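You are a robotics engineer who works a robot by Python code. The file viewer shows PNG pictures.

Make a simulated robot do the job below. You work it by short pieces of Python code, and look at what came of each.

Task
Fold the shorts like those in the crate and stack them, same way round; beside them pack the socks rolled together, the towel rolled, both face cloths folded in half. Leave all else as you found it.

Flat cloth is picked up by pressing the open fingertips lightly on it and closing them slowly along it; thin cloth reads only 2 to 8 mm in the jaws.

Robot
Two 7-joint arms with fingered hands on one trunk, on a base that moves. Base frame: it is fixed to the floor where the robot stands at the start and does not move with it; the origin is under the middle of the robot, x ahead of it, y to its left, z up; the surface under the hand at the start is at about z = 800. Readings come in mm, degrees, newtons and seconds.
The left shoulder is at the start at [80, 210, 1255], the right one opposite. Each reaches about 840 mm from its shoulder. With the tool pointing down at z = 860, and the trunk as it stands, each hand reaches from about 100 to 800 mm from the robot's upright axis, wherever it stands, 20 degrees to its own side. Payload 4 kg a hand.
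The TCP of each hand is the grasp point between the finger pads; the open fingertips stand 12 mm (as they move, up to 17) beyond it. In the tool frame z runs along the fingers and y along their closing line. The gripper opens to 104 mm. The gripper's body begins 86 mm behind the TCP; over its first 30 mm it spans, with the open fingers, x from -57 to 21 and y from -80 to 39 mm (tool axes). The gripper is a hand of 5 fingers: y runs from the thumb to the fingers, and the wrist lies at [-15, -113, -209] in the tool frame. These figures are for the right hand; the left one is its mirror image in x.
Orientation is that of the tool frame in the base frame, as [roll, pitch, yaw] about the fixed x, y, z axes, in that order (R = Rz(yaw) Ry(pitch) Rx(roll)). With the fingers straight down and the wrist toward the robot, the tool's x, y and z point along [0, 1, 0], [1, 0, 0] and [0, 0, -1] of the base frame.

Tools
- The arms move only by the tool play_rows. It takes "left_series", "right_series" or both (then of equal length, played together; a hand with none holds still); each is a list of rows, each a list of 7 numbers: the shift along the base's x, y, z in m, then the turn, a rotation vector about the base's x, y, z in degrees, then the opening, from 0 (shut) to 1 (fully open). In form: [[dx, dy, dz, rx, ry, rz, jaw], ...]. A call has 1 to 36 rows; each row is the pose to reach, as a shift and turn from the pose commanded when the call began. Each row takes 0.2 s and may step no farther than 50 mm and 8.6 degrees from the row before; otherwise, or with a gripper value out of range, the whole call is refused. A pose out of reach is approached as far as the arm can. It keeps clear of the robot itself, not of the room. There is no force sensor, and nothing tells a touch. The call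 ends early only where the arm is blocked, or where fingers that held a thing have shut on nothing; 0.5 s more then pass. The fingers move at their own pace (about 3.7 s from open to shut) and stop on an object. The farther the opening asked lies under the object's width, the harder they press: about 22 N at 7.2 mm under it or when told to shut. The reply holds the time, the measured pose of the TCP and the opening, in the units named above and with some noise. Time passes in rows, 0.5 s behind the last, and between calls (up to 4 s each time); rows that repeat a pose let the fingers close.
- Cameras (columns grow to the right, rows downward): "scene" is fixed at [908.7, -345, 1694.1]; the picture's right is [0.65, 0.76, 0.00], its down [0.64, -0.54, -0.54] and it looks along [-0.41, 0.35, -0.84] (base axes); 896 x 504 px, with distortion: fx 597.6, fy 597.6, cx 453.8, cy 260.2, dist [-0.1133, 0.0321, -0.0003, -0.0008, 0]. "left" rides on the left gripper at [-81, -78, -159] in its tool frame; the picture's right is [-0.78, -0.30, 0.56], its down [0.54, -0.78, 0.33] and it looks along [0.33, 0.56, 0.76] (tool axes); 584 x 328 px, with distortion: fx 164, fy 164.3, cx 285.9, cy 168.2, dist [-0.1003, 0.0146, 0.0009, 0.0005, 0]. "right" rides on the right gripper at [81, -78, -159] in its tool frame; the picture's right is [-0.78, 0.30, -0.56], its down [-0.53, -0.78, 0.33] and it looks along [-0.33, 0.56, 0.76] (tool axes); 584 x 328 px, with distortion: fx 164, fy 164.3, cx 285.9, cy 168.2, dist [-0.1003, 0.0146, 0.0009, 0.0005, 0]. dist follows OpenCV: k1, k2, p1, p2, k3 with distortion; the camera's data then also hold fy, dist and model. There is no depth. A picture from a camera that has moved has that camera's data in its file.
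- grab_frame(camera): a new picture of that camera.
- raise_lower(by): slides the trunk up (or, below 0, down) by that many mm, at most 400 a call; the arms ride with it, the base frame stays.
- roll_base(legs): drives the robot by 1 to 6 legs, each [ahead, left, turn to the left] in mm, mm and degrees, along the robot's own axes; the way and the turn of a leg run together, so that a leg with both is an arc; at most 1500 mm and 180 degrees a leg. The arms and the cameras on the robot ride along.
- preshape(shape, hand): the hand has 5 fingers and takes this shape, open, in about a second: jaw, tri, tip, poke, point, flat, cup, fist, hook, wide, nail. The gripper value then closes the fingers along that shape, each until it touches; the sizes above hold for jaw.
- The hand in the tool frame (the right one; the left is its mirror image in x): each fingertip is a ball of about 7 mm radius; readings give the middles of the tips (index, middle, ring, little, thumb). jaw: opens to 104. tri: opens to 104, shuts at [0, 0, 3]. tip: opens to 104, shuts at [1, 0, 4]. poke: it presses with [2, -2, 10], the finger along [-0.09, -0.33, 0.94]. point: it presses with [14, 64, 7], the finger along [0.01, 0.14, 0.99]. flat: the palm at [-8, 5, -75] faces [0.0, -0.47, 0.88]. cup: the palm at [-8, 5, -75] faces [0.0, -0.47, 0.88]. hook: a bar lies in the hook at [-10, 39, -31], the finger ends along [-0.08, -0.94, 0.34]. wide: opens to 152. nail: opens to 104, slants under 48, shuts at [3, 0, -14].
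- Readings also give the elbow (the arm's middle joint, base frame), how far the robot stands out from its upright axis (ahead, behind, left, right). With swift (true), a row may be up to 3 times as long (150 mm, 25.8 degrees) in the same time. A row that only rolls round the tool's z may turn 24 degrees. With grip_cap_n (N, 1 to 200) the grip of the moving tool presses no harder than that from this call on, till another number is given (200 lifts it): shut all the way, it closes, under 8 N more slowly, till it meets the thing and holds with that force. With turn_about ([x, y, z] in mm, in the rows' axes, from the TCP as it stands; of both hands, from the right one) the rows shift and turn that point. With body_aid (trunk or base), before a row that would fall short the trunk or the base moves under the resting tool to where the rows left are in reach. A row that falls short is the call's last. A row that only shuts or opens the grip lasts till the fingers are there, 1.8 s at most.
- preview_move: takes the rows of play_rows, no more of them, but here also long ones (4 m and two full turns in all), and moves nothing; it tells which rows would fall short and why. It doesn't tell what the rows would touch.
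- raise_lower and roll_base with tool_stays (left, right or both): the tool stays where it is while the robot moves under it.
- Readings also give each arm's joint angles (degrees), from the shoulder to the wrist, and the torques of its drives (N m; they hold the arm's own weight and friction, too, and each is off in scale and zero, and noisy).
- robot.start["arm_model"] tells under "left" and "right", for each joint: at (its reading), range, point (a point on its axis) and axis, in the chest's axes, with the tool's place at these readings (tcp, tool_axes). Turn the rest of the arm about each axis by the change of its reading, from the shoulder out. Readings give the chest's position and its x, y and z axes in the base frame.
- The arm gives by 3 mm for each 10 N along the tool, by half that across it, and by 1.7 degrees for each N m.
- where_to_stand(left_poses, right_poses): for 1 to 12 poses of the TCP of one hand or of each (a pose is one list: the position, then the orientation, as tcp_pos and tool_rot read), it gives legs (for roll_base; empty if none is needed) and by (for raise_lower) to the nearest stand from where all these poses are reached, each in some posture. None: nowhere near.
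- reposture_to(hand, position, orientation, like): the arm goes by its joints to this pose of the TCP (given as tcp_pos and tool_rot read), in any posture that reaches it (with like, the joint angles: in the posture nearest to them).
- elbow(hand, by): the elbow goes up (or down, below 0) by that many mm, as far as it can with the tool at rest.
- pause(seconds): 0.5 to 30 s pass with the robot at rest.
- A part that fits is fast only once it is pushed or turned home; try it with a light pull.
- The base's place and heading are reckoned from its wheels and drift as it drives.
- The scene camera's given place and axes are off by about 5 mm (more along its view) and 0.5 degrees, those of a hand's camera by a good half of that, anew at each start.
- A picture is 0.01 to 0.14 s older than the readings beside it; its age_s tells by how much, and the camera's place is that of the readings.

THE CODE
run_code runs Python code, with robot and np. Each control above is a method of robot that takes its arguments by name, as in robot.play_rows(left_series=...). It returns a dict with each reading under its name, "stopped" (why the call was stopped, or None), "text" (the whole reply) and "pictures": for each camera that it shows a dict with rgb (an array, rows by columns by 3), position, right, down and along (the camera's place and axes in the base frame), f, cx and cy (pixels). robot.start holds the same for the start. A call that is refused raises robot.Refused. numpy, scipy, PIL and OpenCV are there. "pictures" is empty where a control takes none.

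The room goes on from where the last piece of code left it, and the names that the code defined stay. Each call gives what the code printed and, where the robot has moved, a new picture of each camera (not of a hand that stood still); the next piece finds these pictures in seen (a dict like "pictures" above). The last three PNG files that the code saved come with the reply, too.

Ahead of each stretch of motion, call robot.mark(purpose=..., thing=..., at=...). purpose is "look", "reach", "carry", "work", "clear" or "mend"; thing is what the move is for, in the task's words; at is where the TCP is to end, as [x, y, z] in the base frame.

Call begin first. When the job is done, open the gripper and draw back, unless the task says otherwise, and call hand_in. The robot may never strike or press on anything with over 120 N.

Request:
begin()

```text
The code runs in /workdir/runs/start0.
clock: 0.0
left_tcp_pos: [477.8, 119.6, 956.4]
left_tool_rot: [-179.8, 0.0, 90.1]
left_gripper_width: 103.6
left_shape: jaw
left_fingertips: [[-6.3, 57.9, 3.4], [11.6, 58.3, 3.6], [28.3, 60.3, 0.0], [43.3, 56.9, -18.6], [-0.3, -58.9, 1.2]]
left_joint angles: [-7.0, 17.8, -9.1, 111.3, -7.1, -93.2, 13.9]
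left_joint torques: [-0.19, 9.72, 0.31, 6.93, -0.24, 0.67, -0.01]
left_elbow: [153.1, 204.0, 963.0]
right_tcp_pos: [368.9, -327.8, 1011.5]
right_tool_rot: [-179.9, -0.1, 90.0]
right_gripper_width: 103.6
right_shape: jaw
right_fingertips: [[6.4, 57.7, 2.8], [-10.7, 59.3, 3.4], [-27.8, 58.9, -0.2], [-43.1, 56.8, -18.9], [0.1, -58.8, 2.0]]
right_joint angles: [91.2, 31.0, -62.2, 129.3, 41.6, -99.8, 0.2]
right_joint torques: [0.82, 5.4, 1.7, 3.63, 0.04, 0.95, -0.02]
right_elbow: [59.0, -356.0, 993.0]
trunk travel left (down, up): [-630.0, 210.0]
robot x, y, heading: [-1.6, 2.5, 0.2]
stands out: [550.0, 270.0, 280.0, 430.0]
chest position: [2.2, -0.9, 1254.6]
chest axes: [[1.0, 0.0, -0.0017], [0.0, 1.0, 0.0007], [0.0017, -0.0007, 1.0]]
at 0 s; pictures: scene, right, left
```

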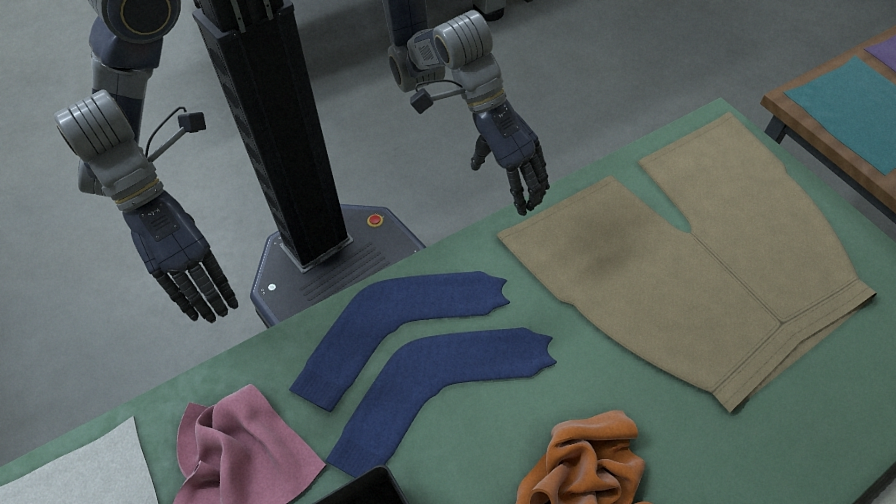

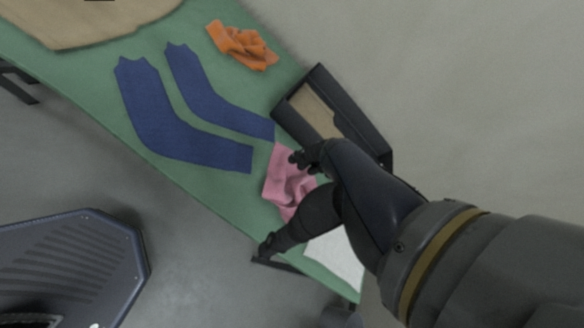

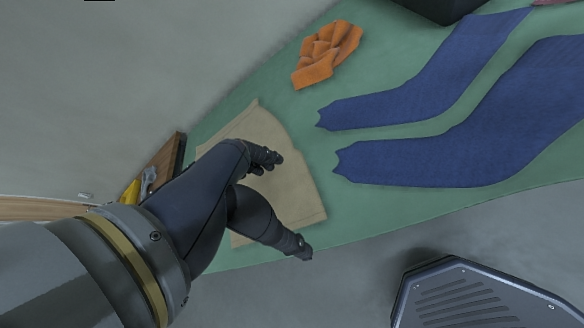

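```python
import cv2, json, os
from PIL import Image
from scipy.spatial.transform import Rotation as Rot
print(robot.start.keys())
P=robot.start['pictures']
for k,v in P.items():
    print(k,{a:(b if a!='rgb' else b.shape) for a,b in v.items()})
print(robot.start['arm_model'])
print(os.getcwd(), os.listdir('.'))
print([m for m in dir(robot) if not m.startswith('_')])
```

```text
dict_keys(['stopped', 'text', 'clock', 'left_tcp_pos', 'left_tool_rot', 'left_gripper_width', 'left_shape', 'left_fingertips', 'left_joint angles', 'left_joint torques', 'left_elbow', 'right_tcp_pos', 'right_tool_rot', 'right_gripper_width', 'right_shape', 'right_fingertips', 'right_joint angles', 'right_joint torques', 'right_elbow', 'trunk travel left (down, up)', 'robot x, y, heading', 'stands out', 'chest position', 'chest axes', 'pictures', 'arm_model'])
scene {'position': array([ 908.7, -345. , 1694.1]), 'right': array([0.6458, 0.7635, 0.    ]), 'down': array([ 0.6421, -0.5432, -0.5409]), 'along': array([-0.413 ,  0.3494, -0.8411]), 'f': 597.6, 'cx': 453.8, 'cy': 260.2, 'fy': 597.6, 'dist': array([-0.1133,  0.0321, -0.0003, -0.0008,  0.    ]), 'model': 'radial', 'age_s': 0.037, 'rgb': (504, 896, 3)}
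right {'position': array([ 291.5, -247.4, 1171.3]), 'right': array([ 0.2974, -0.7763,  0.5559]), 'down': array([-0.7776, -0.5347, -0.3307]), 'along': array([ 0.554 , -0.3339, -0.7626]), 'f': 164.0, 'cx': 285.9, 'cy': 168.2, 'fy': 164.3, 'dist': array([-0.1003,  0.0146,  0.0009,  0.0005,  0.    ]), 'model': 'radial', 'age_s': 0.022, 'rgb': (328, 584, 3)}
left {'position': array([ 400.3,   38.8, 1115.7]), 'right': array([-0.297 , -0.7768, -0.5554]), 'down': array([-0.7789,  0.5336, -0.3296]), 'along': array([ 0.5524,  0.3348, -0.7634]), 'f': 164.0, 'cx': 285.9, 'cy': 168.2, 'fy': 164.3, 'dist': array([-0.1003,  0.0146,  0.0009,  0.0005,  0.    ]), 'model': 'radial', 'age_s': 0.012, 'rgb': (328, 584, 3)}
{'left': {'at': [-6.97, 17.79, -9.1, 111.27, -7.13, -93.17, 13.91], 'range': [[-107.0, 107.0], [-66.0, 124.0], [-147.0, 147.0], [2.0, 147.0], [-164.0, 164.0], [-115.0, 115.0], [-172.0, 172.0]], 'point': [[77.7, 210.9, 70.1], [77.8, 210.9, 0.1], [105.3, 207.5, -85.6], [151.1, 205.0, -291.5], [209.8, 184.7, -215.6], [360.9, 136.0, -87.5], [403.1, 136.0, -143.4]], 'axis': [[-0.0017, 0.0007, 1.0], [-0.1214, -0.9926, 0.0005], [-0.305, 0.0378, 0.9516], [-0.2693, -0.9618, -0.0481], [-0.7406, 0.2388, -0.6281], [-0.1908, -0.971, -0.1442], [-0.6023, -0.0002, 0.7983]], 'slides': [False, False, False, False, False, False, False], 'tcp': [474.5, 121.0, -296.7], 'tool_axes': [[-0.0011, 1.0, -0.0006], [1.0, 0.0011, 0.0006], [0.0006, -0.0006, -1.0]]}, 'right': {'at': [91.22, 30.98, -62.16, 129.32, 41.61, -99.8, 0.15], 'range': [[-107.0, 107.0], [-66.0, 124.0], [-147.0, 147.0], [2.0, 147.0], [-164.0, 164.0], [-115.0, 115.0], [-172.0, 172.0]], 'point': [[77.7, -209.1, 70.4], [77.8, -209.1, 0.4], [77.0, -255.5, -76.7], [57.5, -355.3, -261.6], [112.1, -341.8, -181.3], [251.4, -341.3, -32.2], [293.7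, -341.3, -88.1]], 'axis': [[0.0017, -0.0007, -1.0], [-0.9998, 0.0212, -0.0017], [-0.0095, -0.5152, -0.857], [-0.4838, -0.7477, 0.4549], [0.683, 0.0025, 0.7304], [0.0017, -1.0, 0.0017], [0.6035, -0.0003, -0.7973]], 'slides': [False, False, False, False, False, False, False], 'tcp': [365.4, -326.4, -241.2], 'tool_axes': [[0.0004, 1.0, -0.0001], [1.0, -0.0004, 0.0021], [0.0021, -0.0001, -1.0]]}}
/workdir/runs/start0 ['now.json', '.link', '.new', '.mark', '.shown', 'printed.txt', 'pics']
['Refused', 'start']
at 0 s; pictures: none, as the robot has not moved
```

```python
def proj(c,X):
    X=np.asarray(X,float); d=X-c['position']
    x=d@c['right']; y=d@c['down']; z=d@c['along']
    z=np.where(z<1e-3,np.nan,z)
    x=x/z;y=y/z
    k1,k2,p1,p2,k3=c['dist']; r2=x*x+y*y
    f=1+k1*r2+k2*r2**2+k3*r2**3
    xd=x*f+2*p1*x*y+p2*(r2+2*x*x); yd=y*f+p1*(r2+2*y*y)+2*p2*x*y
    u=c['f']*xd+c['cx']; v=c['fy']*yd+c['cy']
    u=np.where(r2>7,np.nan,u)
    return np.stack([u,v],-1)
def ray(c,uv):
    uv=np.asarray(uv,float).reshape(-1,2)
    xd=(uv[:,0]-c['cx'])/c['f']; yd=(uv[:,1]-c['cy'])/c['fy']
    k1,k2,p1,p2,k3=c['dist']; x=xd.copy();y=yd.copy()
    for i in range(200):
        r2=x*x+y*y; f=1+k1*r2+k2*r2**2+k3*r2**3
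        x=(xd-(2*p1*x*y+p2*(r2+2*x*x)))/f; y=(yd-(p1*(r2+2*y*y)+2*p2*x*y))/f
    return x[:,None]*c['right']+y[:,None]*c['down']+c['along']
def bp(c,uv,z=800):
    d=ray(c,uv); t=(z-c['position'][2])/d[:,2]
    return np.round(c['position']+t[:,None]*d,1)
def tri(obs):
    A=np.zeros((3,3));b=np.zeros(3);L=[]
    for c,uv in obs:
        d=ray(c,uv)[0]; d/=np.linalg.norm(d); M=np.eye(3)-np.outer(d,d); A+=M; b+=M@c['position'];L.append((M,c['position']))
    X=np.linalg.solve(A,b)
    return np.round(X,1),[round(float(np.linalg.norm(M@(X-p))),1) for M,p in L]
def top(c,xr=(200,1100),yr=(-1100,700),z=800,s=0.7,grid=100,name=None,gain=1.0):
    # image: right = -y, up = +x
    W=int((yr[1]-yr[0])*s);H=int((xr[1]-xr[0])*s)
    yy=yr[1]-np.arange(W)/s; xx=xr[1]-np.arange(H)/s
    Y,X=np.meshgrid(yy,xx); uv=proj(c,np.stack([X,Y,np.full_like(X,z)],-1))
    uv=np.nan_to_num(uv,nan=-10).astype(np.float32)
    im=cv2.remap(np.ascontiguousarray(c['rgb']),uv[...,0],uv[...,1],cv2.INTER_CUBIC)
    im=np.clip(im.astype(float)*gain,0,255).astype(np.uint8)
    if grid:
        ov=im.copy()
        for x in range(int(np.ceil(xr[0]/grid))*grid,int(xr[1])+1,grid):
            v=int(round((xr[1]-x)*s)); cv2.line(ov,(0,v),(W,v),(255,255,255),1)
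        for y in range(int(np.ceil(yr[0]/grid))*grid,int(yr[1])+1,grid):
            u=int(round((yr[1]-y)*s)); cv2.line(ov,(u,0),(u,H),(255,255,255),1)
        im=cv2.addWeighted(ov,0.25,im,0.75,0)
        for x in range(int(np.ceil(xr[0]/grid))*grid,int(xr[1])+1,grid):
            v=int(round((xr[1]-x)*s)); cv2.putText(im,str(x),(2,v-2),0,0.4,(255,255,0),1)
        for y in range(int(np.ceil(yr[0]/grid))*grid,int(yr[1])+1,grid):
            u=int(round((yr[1]-y)*s)); cv2.putText(im,str(y),(u+2,H-4),0,0.4,(255,255,0),1)
    if name: Image.fromarray(im).save(name)
    return im
def zoom(c,box=None,k=3,name='z.png',gain=1.0,gamma=1.0):
    im=c['rgb']
    if box is None: box=(0,0,im.shape[1],im.shape[0])
    im=im[box[1]:box[3],box[0]:box[2]]
    im=cv2.resize(np.ascontiguousarray(im),None,fx=k,fy=k,interpolation=cv2.INTER_CUBIC)
    im=np.clip(255*(im/255.*gain)**gamma,0,255).astype(np.uint8)
    Image.fromarray(im).save(name)
S0=P
top(P['scene'],name='a.png'); top(P['right'],name='b.png',yr=(-1400,400)); top(P['left'],name='c.png')
```

```text
at 0 s; pictures: a.png, b.png, c.png
```

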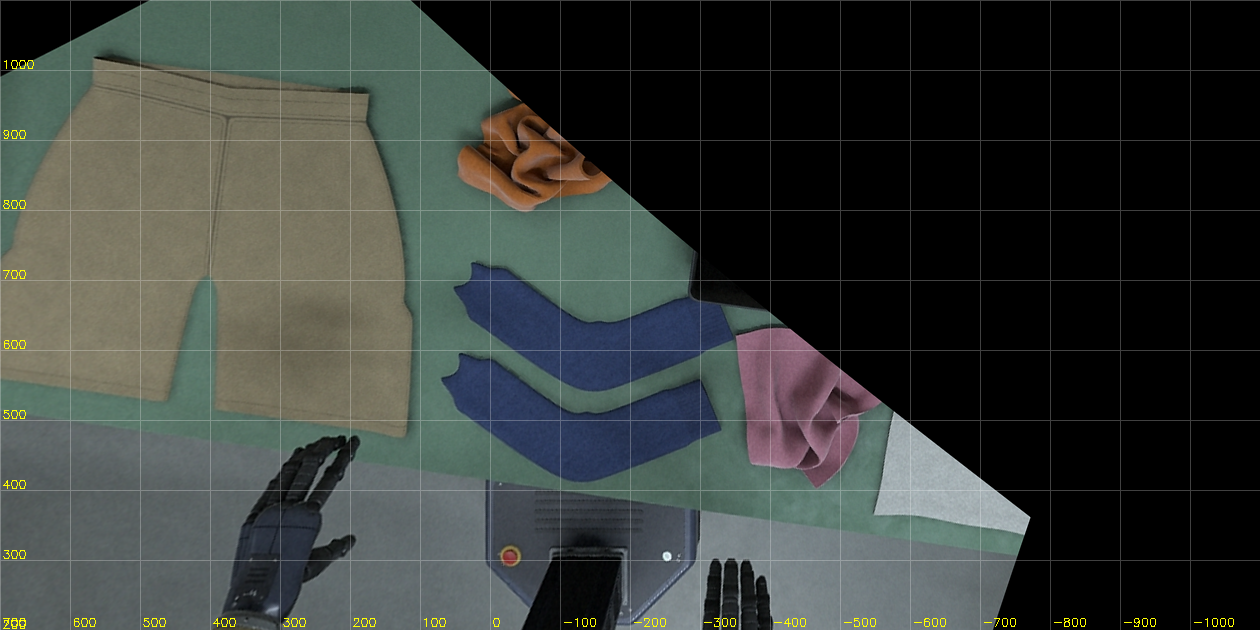

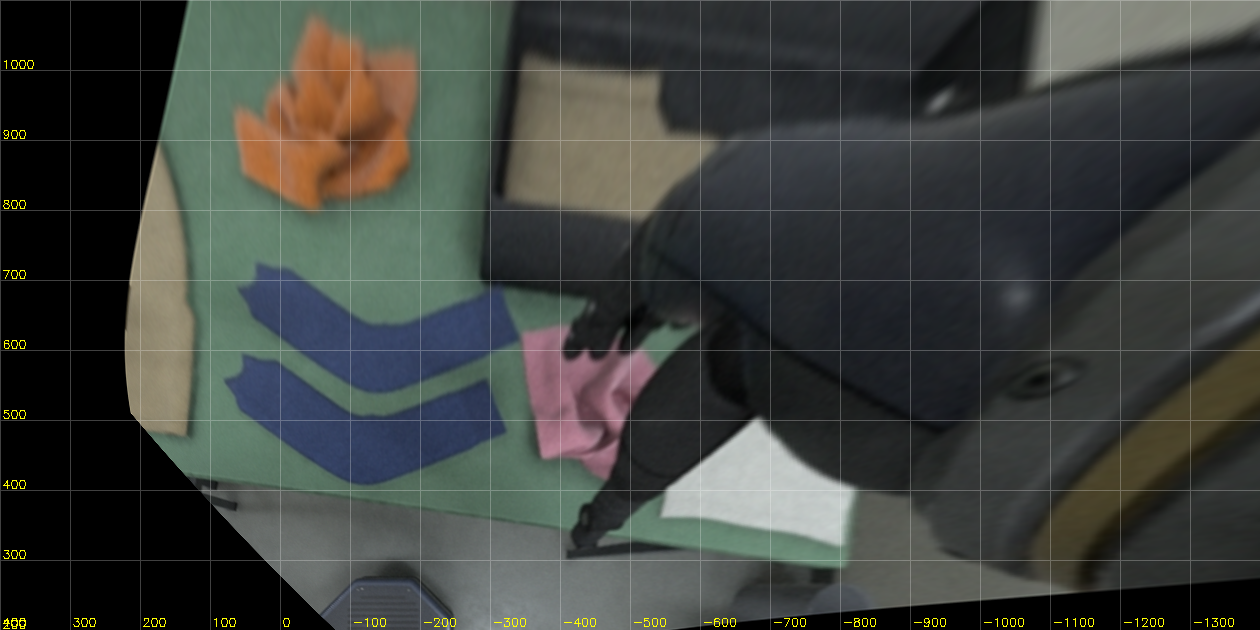

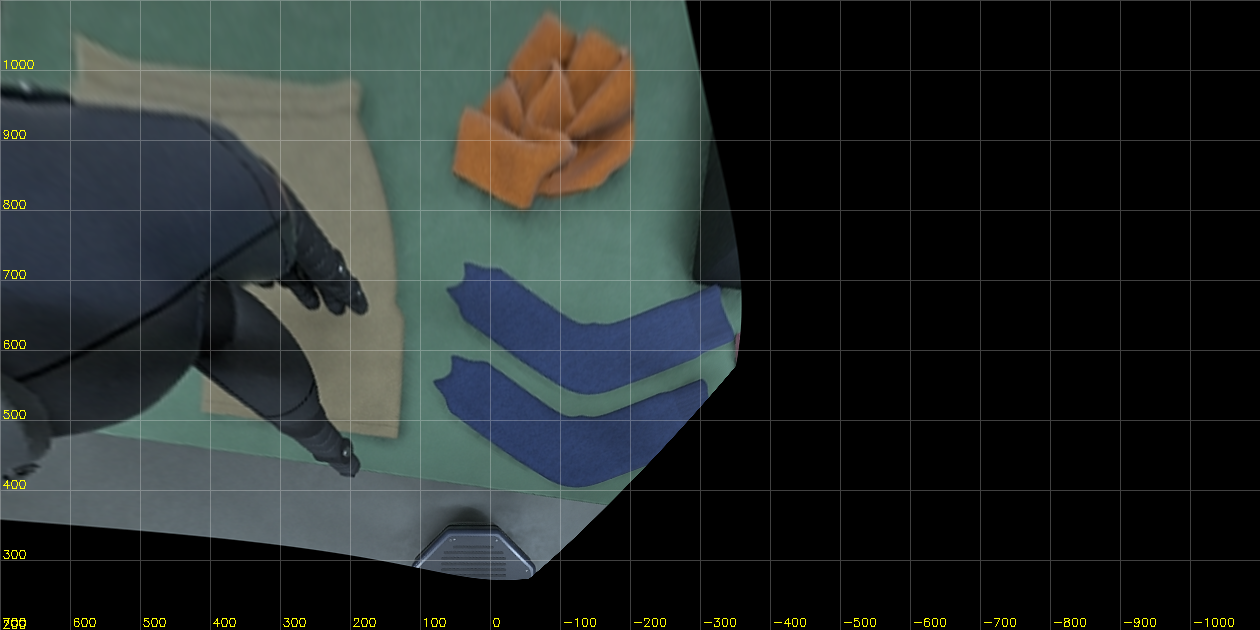

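```python
zoom(P['right'],(200,30,440,328),k=4,name='a.png',gamma=0.7)
zoom(P['scene'],(448,60,896,440),k=3,name='b.png')
zoom(P['left'],(60,0,584,300),k=3,name='c.png',gamma=0.8)
```

```text
at 0 s; pictures: a.png, b.png, c.png
```

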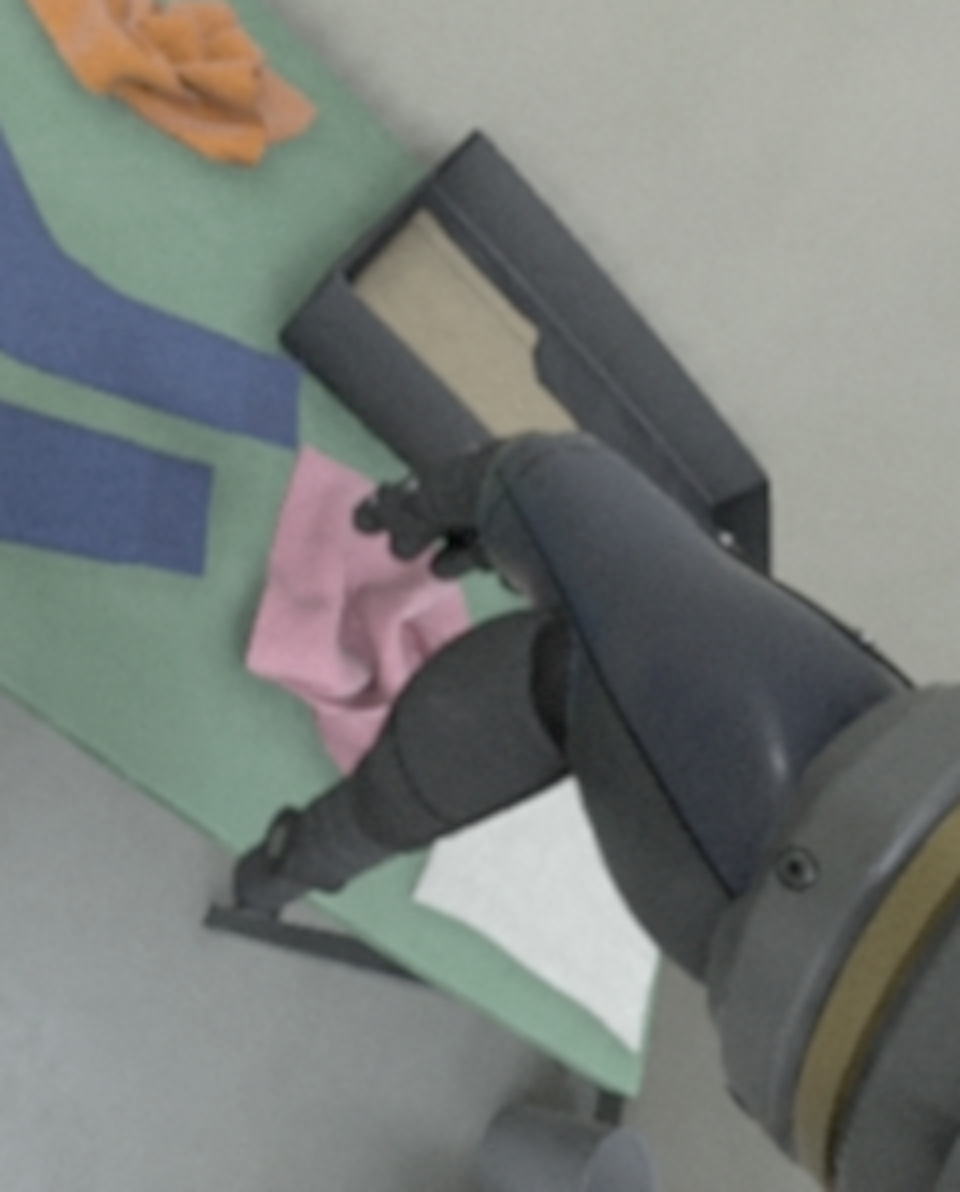

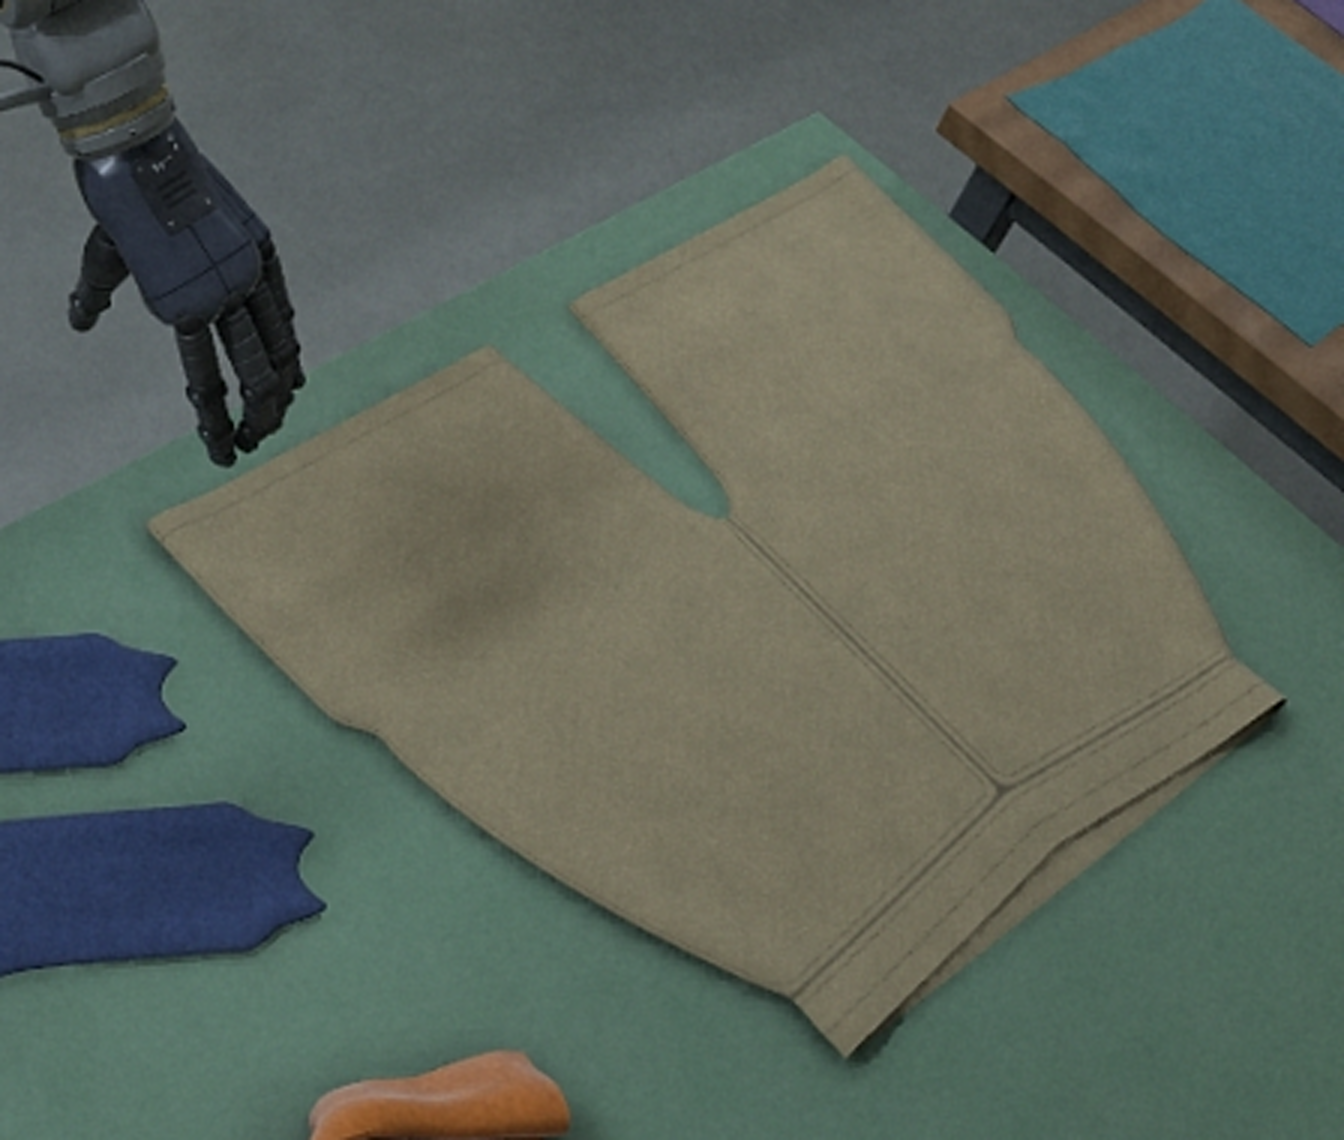

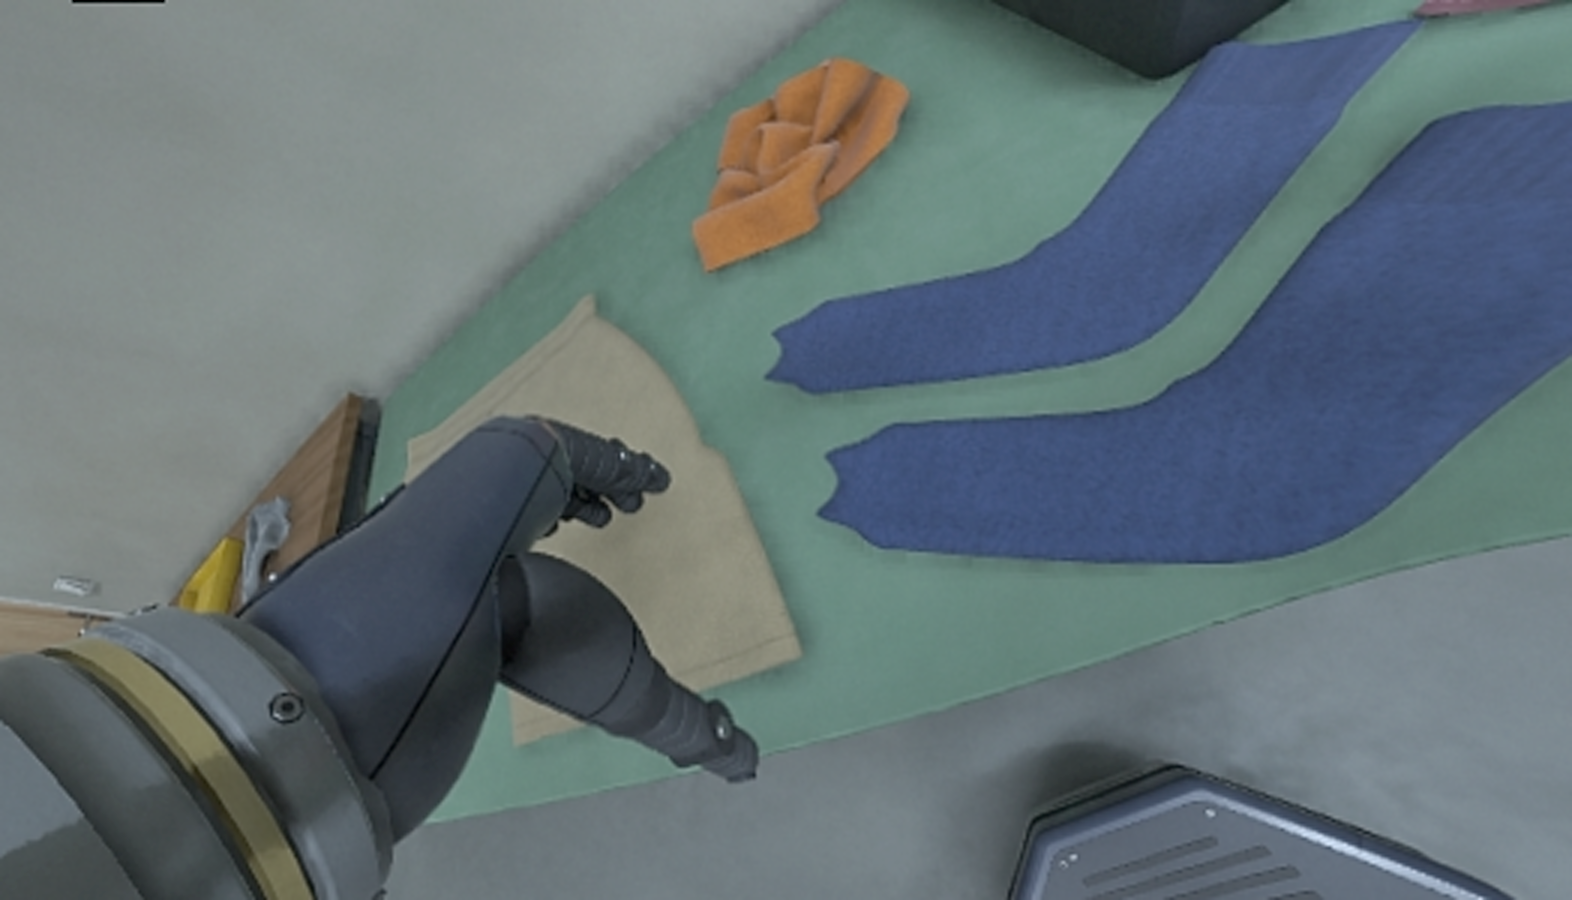

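```python
from scipy.spatial.transform import Slerp
R0=Rot.from_matrix(np.array([[0,1,0],[1,0,0],[0,0,-1.]]).T)
def RZ(a): return Rot.from_euler('z',a,degrees=True)
def RV(ax,a): 
    ax=np.array(ax,float); return Rot.from_rotvec(ax/np.linalg.norm(ax)*a,degrees=True)
def ori(yaw=0,pitch=0,roll=0):
    # yaw: direction thumb->fingers (0=+x); pitch>0: fingertips point forward (along yaw dir); roll>0: tips point to left
    return RZ(yaw)*Rot.from_euler('y',-pitch,degrees=True)*Rot.from_euler('x',roll,degrees=True)*R0
def rpy(R): return [float(a) for a in np.round(R.as_euler('xyz',degrees=True),2)]
CMD={}; LAST=dict(robot.start)
def sync(h,r=None,jaw=None):
    r=r or LAST
    j=CMD[h][2] if (h in CMD and jaw is None) else (1.0 if jaw is None else jaw)
    CMD[h]=[np.array(r[h+'_tcp_pos'],float),Rot.from_euler('xyz',r[h+'_tool_rot'],degrees=True),j]
sync('left');sync('right')
def upd(r):
    for k,v in r.items():
        if k!='pictures': LAST[k]=v
    return r
def status(hs=('left','right')):
    for h in hs:
        p=np.array(LAST[h+'_tcp_pos']); R=Rot.from_euler('xyz',LAST[h+'_tool_rot'],degrees=True)
        print(h,p,'err',np.round(p-CMD[h][0],1),'rot err',np.round((R*CMD[h][1].inv()).as_rotvec(degrees=True),1),'w',LAST[h+'_gripper_width'],'q',LAST[h+'_joint angles'],'tau',LAST[h+'_joint torques'],'elb',LAST[h+'_elbow'])
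    print('t',LAST['clock'],'base',LAST['robot x, y, heading'],'chest',LAST['chest position'],'stopped',LAST.get('stopped'))
def seg(a,b,n):
    sl=Slerp([0,1],Rot.concatenate([a[1],b[1]]))
    return [[a[0]+(b[0]-a[0])*t,sl(t),a[2]+(b[2]-a[2])*t] for t in np.arange(1,n+1)/n]
def nrows(a,b,v=42,w=7.5):
    return max(1,int(np.ceil(max(np.linalg.norm(b[0]-a[0])/v,np.degrees((b[1]*a[1].inv()).magnitude())/w)-1e-6)))
def W(p=None,R=None,j=None,v=42,n=None): return dict(p=p,R=R,j=j,v=v,n=n)
def build(left=None,right=None,start=None):
    # waypoint lists (equal length if both) -> pose lists
    wp={h:w for h,w in (('left',left),('right',right)) if w}
    cur={h:list((start or CMD)[h]) for h in wp}; out={h:[] for h in wp}
    for i in range(len(next(iter(wp.values())))):
        nx={};n=1
        for h in wp:
            w=wp[h][i]; a=cur[h]
            nx[h]=[a[0] if w['p'] is None else np.array(w['p'],float), a[1] if w['R'] is None else w['R'], a[2] if w['j'] is None else w['j']]
            n=max(n,nrows(a,nx[h],w['v']),w['n'] or 0)
        for h in wp:
            out[h]+=seg(cur[h],nx[h],n); cur[h]=nx[h]
    return out
def torows(ps,c):
    return [[*map(float,(p-c[0])/1000),*map(float,(R*c[1].inv()).as_rotvec(degrees=True)),float(np.clip(j,0,1))] for p,R,j in ps]
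def play(out,**kw):
    N=len(next(iter(out.values()))); nch=int(np.ceil(N/36)); sz=int(np.ceil(N/nch))
    for i in range(0,N,sz):
        a={h+'_series':torows(out[h][i:i+sz],CMD[h]) for h in out}
        r=upd(robot.play_rows(**a,**kw))
        for h in out: CMD[h]=list(out[h][i:i+sz][-1])
        if r['stopped']:
            print('STOPPED',r['stopped']); print(r['text'][:600])
            for h in out: sync(h)
            return False
    return True
def go(left=None,right=None,**kw): return play(build(left,right),**kw)
def prev(left=None,right=None,out=None):
    out=out or build(left,right); N=len(next(iter(out.values())))
    idx=np.unique(np.round(np.linspace(0,N-1,min(N,36))).astype(int))
    r=robot.preview_move(**{h+'_series':torows([out[h][i] for i in idx],CMD[h]) for h in out})
    print(N,'rows:',r['text'][:900]); return r
def grab(n):
    r=robot.grab_frame(camera=n); return r['pictures'][n]
CAM={'right':([81,-78,-159],[-0.78,0.30,-0.56],[-0.53,-0.78,0.33],[-0.33,0.56,0.76]),'left':([-81,-78,-159],[-0.78,-0.30,0.56],[0.54,-0.78,0.33],[0.33,0.56,0.76])}
def simcam(h,p,R):
    c=dict(S0[h]); a=CAM[h]
    c['position']=np.array(p)+R.apply(a[0]); c['right']=R.apply(a[1]);c['down']=R.apply(a[2]);c['along']=R.apply(a[3]); return c
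c=S0['right']
print('crate bottom corner',bp(c,[(270.5,115)]), 'tri',tri([(c,(270.5,115)),(S0['left'],(445,26))]))
print('table feet',bp(c,[(252,259),(310,277),(352,308),(38,103),(0,66)],0))
print('table corner',bp(c,[(359,303)]),bp(S0['scene'],[(722,98),(896,470),(864,503)]))
print('teal',bp(S0['scene'],[(785,93),(858,56),(886,175),(865,47),(765,96)]))
print('rim',tri([(S0['scene'],(385,465)),(c,(285.5,98))]))
print('height check',tri([(S0['scene'],(290,390)),(c,(250.5,173.5))]),tri([(S0['scene'],(497,235)),(S0['left'],(327,219))]),tri([(S0['scene'],(557,363)),(S0['left'],(315,126))]),tri([(S0['scene'],(510,302)),(S0['left'],(335,151))]))
pts=np.array([[700,-300,800],[1100,-350,800],[620,-850,800],[1030,-900,800],[300,-800,800],[550,-830,800]])
for p,R in [((600,-620,1130),ori(-30,0,0)),((620,-560,1130),ori(-45,0,0)),((640,-560,1130),ori(-55,-5,0))]:
    print(np.round(proj(simcam('right',p,R),pts)).tolist()); prev(right=[W(p,R)])
```

```text
crate bottom corner [[ 701.5 -291.9  800. ]] tri (array([ 703.1, -292.1,  798.2]), [0.2, 0.2])
table feet [[  341.2  -765.2     0. ]
 [  369.8 -1312.      0. ]
 [  235.5 -1914.5     0. ]
 [  570.    726.7     0. ]
 [  655.6   919.5     0. ]]
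table corner [[ 292.1 -808.8  800. ]] [[ 528.1  763.9  800. ]
 [1202.9  298.4  800. ]
 [1193.   215.4  800. ]]
teal [[ 612.3  899.   800. ]
 [ 657.6 1177.9  800. ]
 [ 892.6  854.3  800. ]
 [ 651.7 1228.3  800. ]
 [ 587.8  851.1  800. ]]
rim (array([ 700.7, -290.9,  887.2]), [1.8, 1.8])
height check (array([ 486.8, -326.4,  794.6]), [2.0, 2.0]) (array([474. , 133. , 788.8]), [4.6, 4.6]) (array([720.5,  55.8, 754.3]), [10.3, 10.3]) (array([594.7,  51.4, 793. ]), [3.4, 3.4])
[[68.0, 181.0], [135.0, 59.0], [286.0, 208.0], [283.0, 115.0], [286.0, 316.0], [284.0, 229.0]]
10 rows: every row is in reach
right fingertips at the last pose, as now bent (base frame): [[652.0, -643.0, 1128.0], [644.0, -658.0, 1127.0], [636.0, -673.0, 1131.0], [627.0, -685.0, 1150.0], [548.0, -590.0, 1129.0]]
[[88.0, 224.0], [103.0, 74.0], [295.0, 192.0], [271.0, 102.0], [316.0, 283.0], [297.0, 212.0]]
9 rows: every row is in reach
right fingertips at the last pose, as now bent (base frame): [[664.0, -596.0, 1128.0], [653.0, -609.0, 1127.0], [641.0, -621.0, 1131.0], [629.0, -630.0, 1150.0], [577.0, -518.0, 1129.0]]
[[103.0, 243.0], [72.0, 81.0], [297.0, 177.0], [262.0, 84.0], [325.0, 259.0], [302.0, 196.0]]
9 rows: every row is in reach
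right fingertips at the last pose, as now bent (base frame): [[677.0, -603.0, 1123.0], [663.0, -613.0, 1122.0], [650.0, -624.0, 1126.0], [637.0, -632.0, 1145.0], [605.0, -511.0, 1134.0]]
at 0 s; pictures: scene
```

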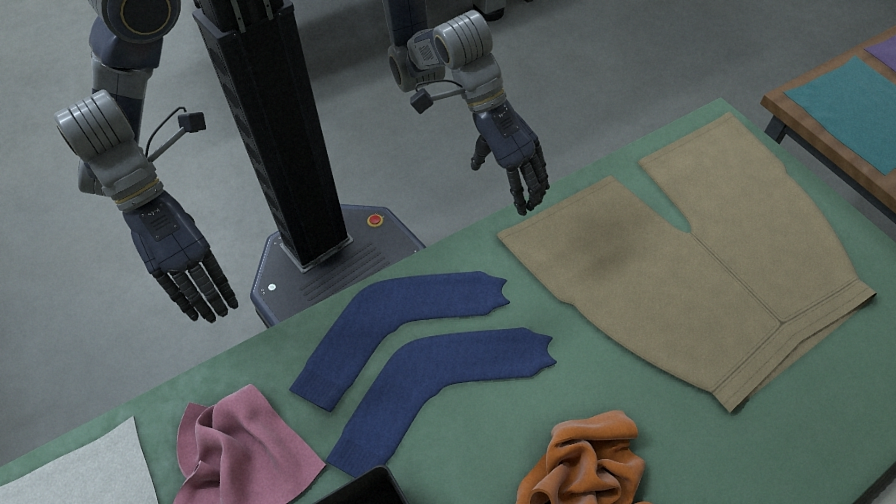

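```python
p=(690,-640,1090);R=ori(-35,-5,0)
print(np.round(proj(simcam('right',p,R),pts)).tolist()); r=prev(right=[W(p,R)])
if 'every row is in reach' in r['text']:
    robot.mark(purpose='look',thing='shorts in the crate',at=list(p))
    go(right=[W(p,R)]); status()
    c1=grab('right'); zoom(c1,None,2.5,'a.png',gamma=0.8); top(c1,(200,1250),(-1000,0),s=1,name='b.png',gain=1.2)
```

```text
[[35.0, 231.0], [103.0, 60.0], [295.0, 221.0], [287.0, 111.0], [300.0, 334.0], [294.0, 245.0]]
11 rows: right hand would fall short: row 10, 11 (row 10: joint 4 at its end (1 is at the shoulder); short by 11.0 mm and 1.0 degrees; no clear posture reaches the last pose from here; it does with the base 71.0 mm ahead and -71.0 to the left; it does with the tool turned by [-17.0, -25.0, 0.0] degrees about the base axes; with body_aid the robot looks for a place from which the rows are in reach)
right fingertips at the last pose, as now bent (base frame): [[739.0, -667.0, 1083.0], [730.0, -682.0, 1082.0], [721.0, -696.0, 1086.0], [712.0, -708.0, 1105.0], [641.0, -605.0, 1094.0]]
at 0 s; pictures: scene
```

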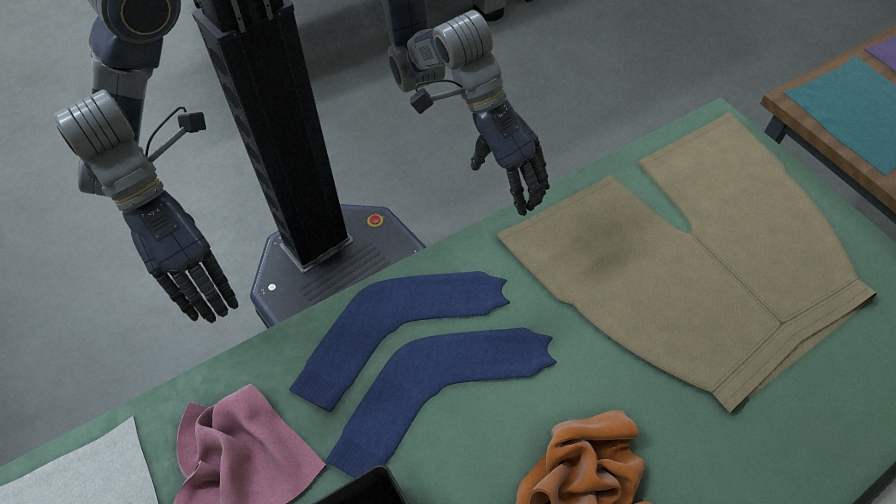

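```python
p=(690,-590,1100);R=ori(-35,0,0)
print(np.round(proj(simcam('right',p,R),pts)).tolist()); r=prev(right=[W(p,R)])
if 'every row is in reach' in r['text']:
    robot.mark(purpose='look',thing='shorts in the crate',at=list(p))
    go(right=[W(p,R)]); status()
    c1=grab('right'); zoom(c1,None,2.5,'a.png',gamma=0.8); top(c1,(200,1250),(-1000,0),s=1,name='b.png',gain=1.2)
```

```text
[[64.0, 238.0], [122.0, 77.0], [302.0, 226.0], [289.0, 123.0], [312.0, 336.0], [302.0, 249.0]]
11 rows: right hand would fall short: row 11 (row 11: joint 4 at its end (1 is at the shoulder); short by 6.0 mm and 0.0 degrees; no clear posture reaches the last pose from here; it does with the base 100.0 mm ahead and 0.0 to the left; it does with the tool turned by [-9.0, -12.0, 0.0] degrees about the base axes; with body_aid the robot looks for a place from which the rows are in reach)
right fingertips at the last pose, as now bent (base frame): [[740.0, -618.0, 1098.0], [731.0, -632.0, 1097.0], [721.0, -646.0, 1101.0], [711.0, -657.0, 1120.0], [641.0, -555.0, 1099.0]]
at 0 s; pictures: scene
```

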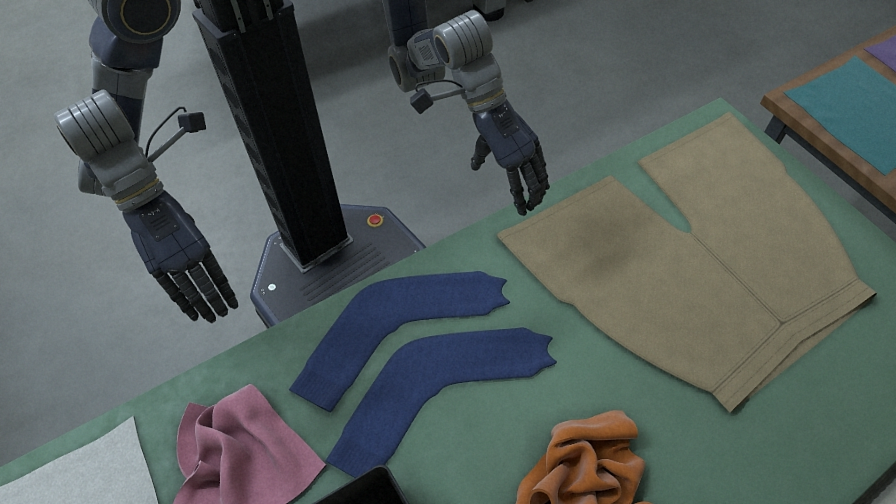

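```python
p=(665,-590,1090);R=ori(-40,3,0)
print(np.round(proj(simcam('right',p,R),pts)).tolist()); r=prev(right=[W(p,R)])
if 'every row is in reach' in r['text']:
    robot.mark(purpose='look',thing='shorts in the crate',at=list(p))
    go(right=[W(p,R)]); status()
    c1=grab('right'); zoom(c1,None,2.5,'a.png',gamma=0.8); top(c1,(200,1250),(-1000,0),s=1,name='b.png',gain=1.2)
```

```text
[[45.0, 249.0], [99.0, 75.0], [299.0, 215.0], [277.0, 116.0], [319.0, 323.0], [301.0, 238.0]]
10 rows: every row is in reach
right fingertips at the last pose, as now bent (base frame): [[712.0, -622.0, 1091.0], [702.0, -636.0, 1090.0], [691.0, -649.0, 1094.0], [679.0, -658.0, 1113.0], [619.0, -551.0, 1086.0]]
left [477.9 119.7 956.5] err [0.1 0.1 0.1] rot err [0.1 0.  0. ] w 103.6 q [-6.9, 17.8, -9.1, 111.5, -7.1, -93.4, 13.8] tau [-0.35, 9.76, 0.18, 7.11, -0.27, 0.68, 0.01] elb [153.1, 204.0, 963.0]
right [ 664.  -589.9 1090.3] err [-1.   0.1  0.3] rot err [0.1 0.1 0.1] w 104.0 q [43.0, 83.0, -41.7, 29.8, 31.5, -66.8, 17.8] tau [0.84, 17.94, 1.55, 4.66, -0.17, 0.97, -0.05] elb [287.0, -421.0, 1203.0]
t 3.3 base [-1.6, 2.5, 0.2] chest [3.3, -1.6, 1254.3] stopped None
at 3 s; pictures: scene, right, a.png, b.png
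```

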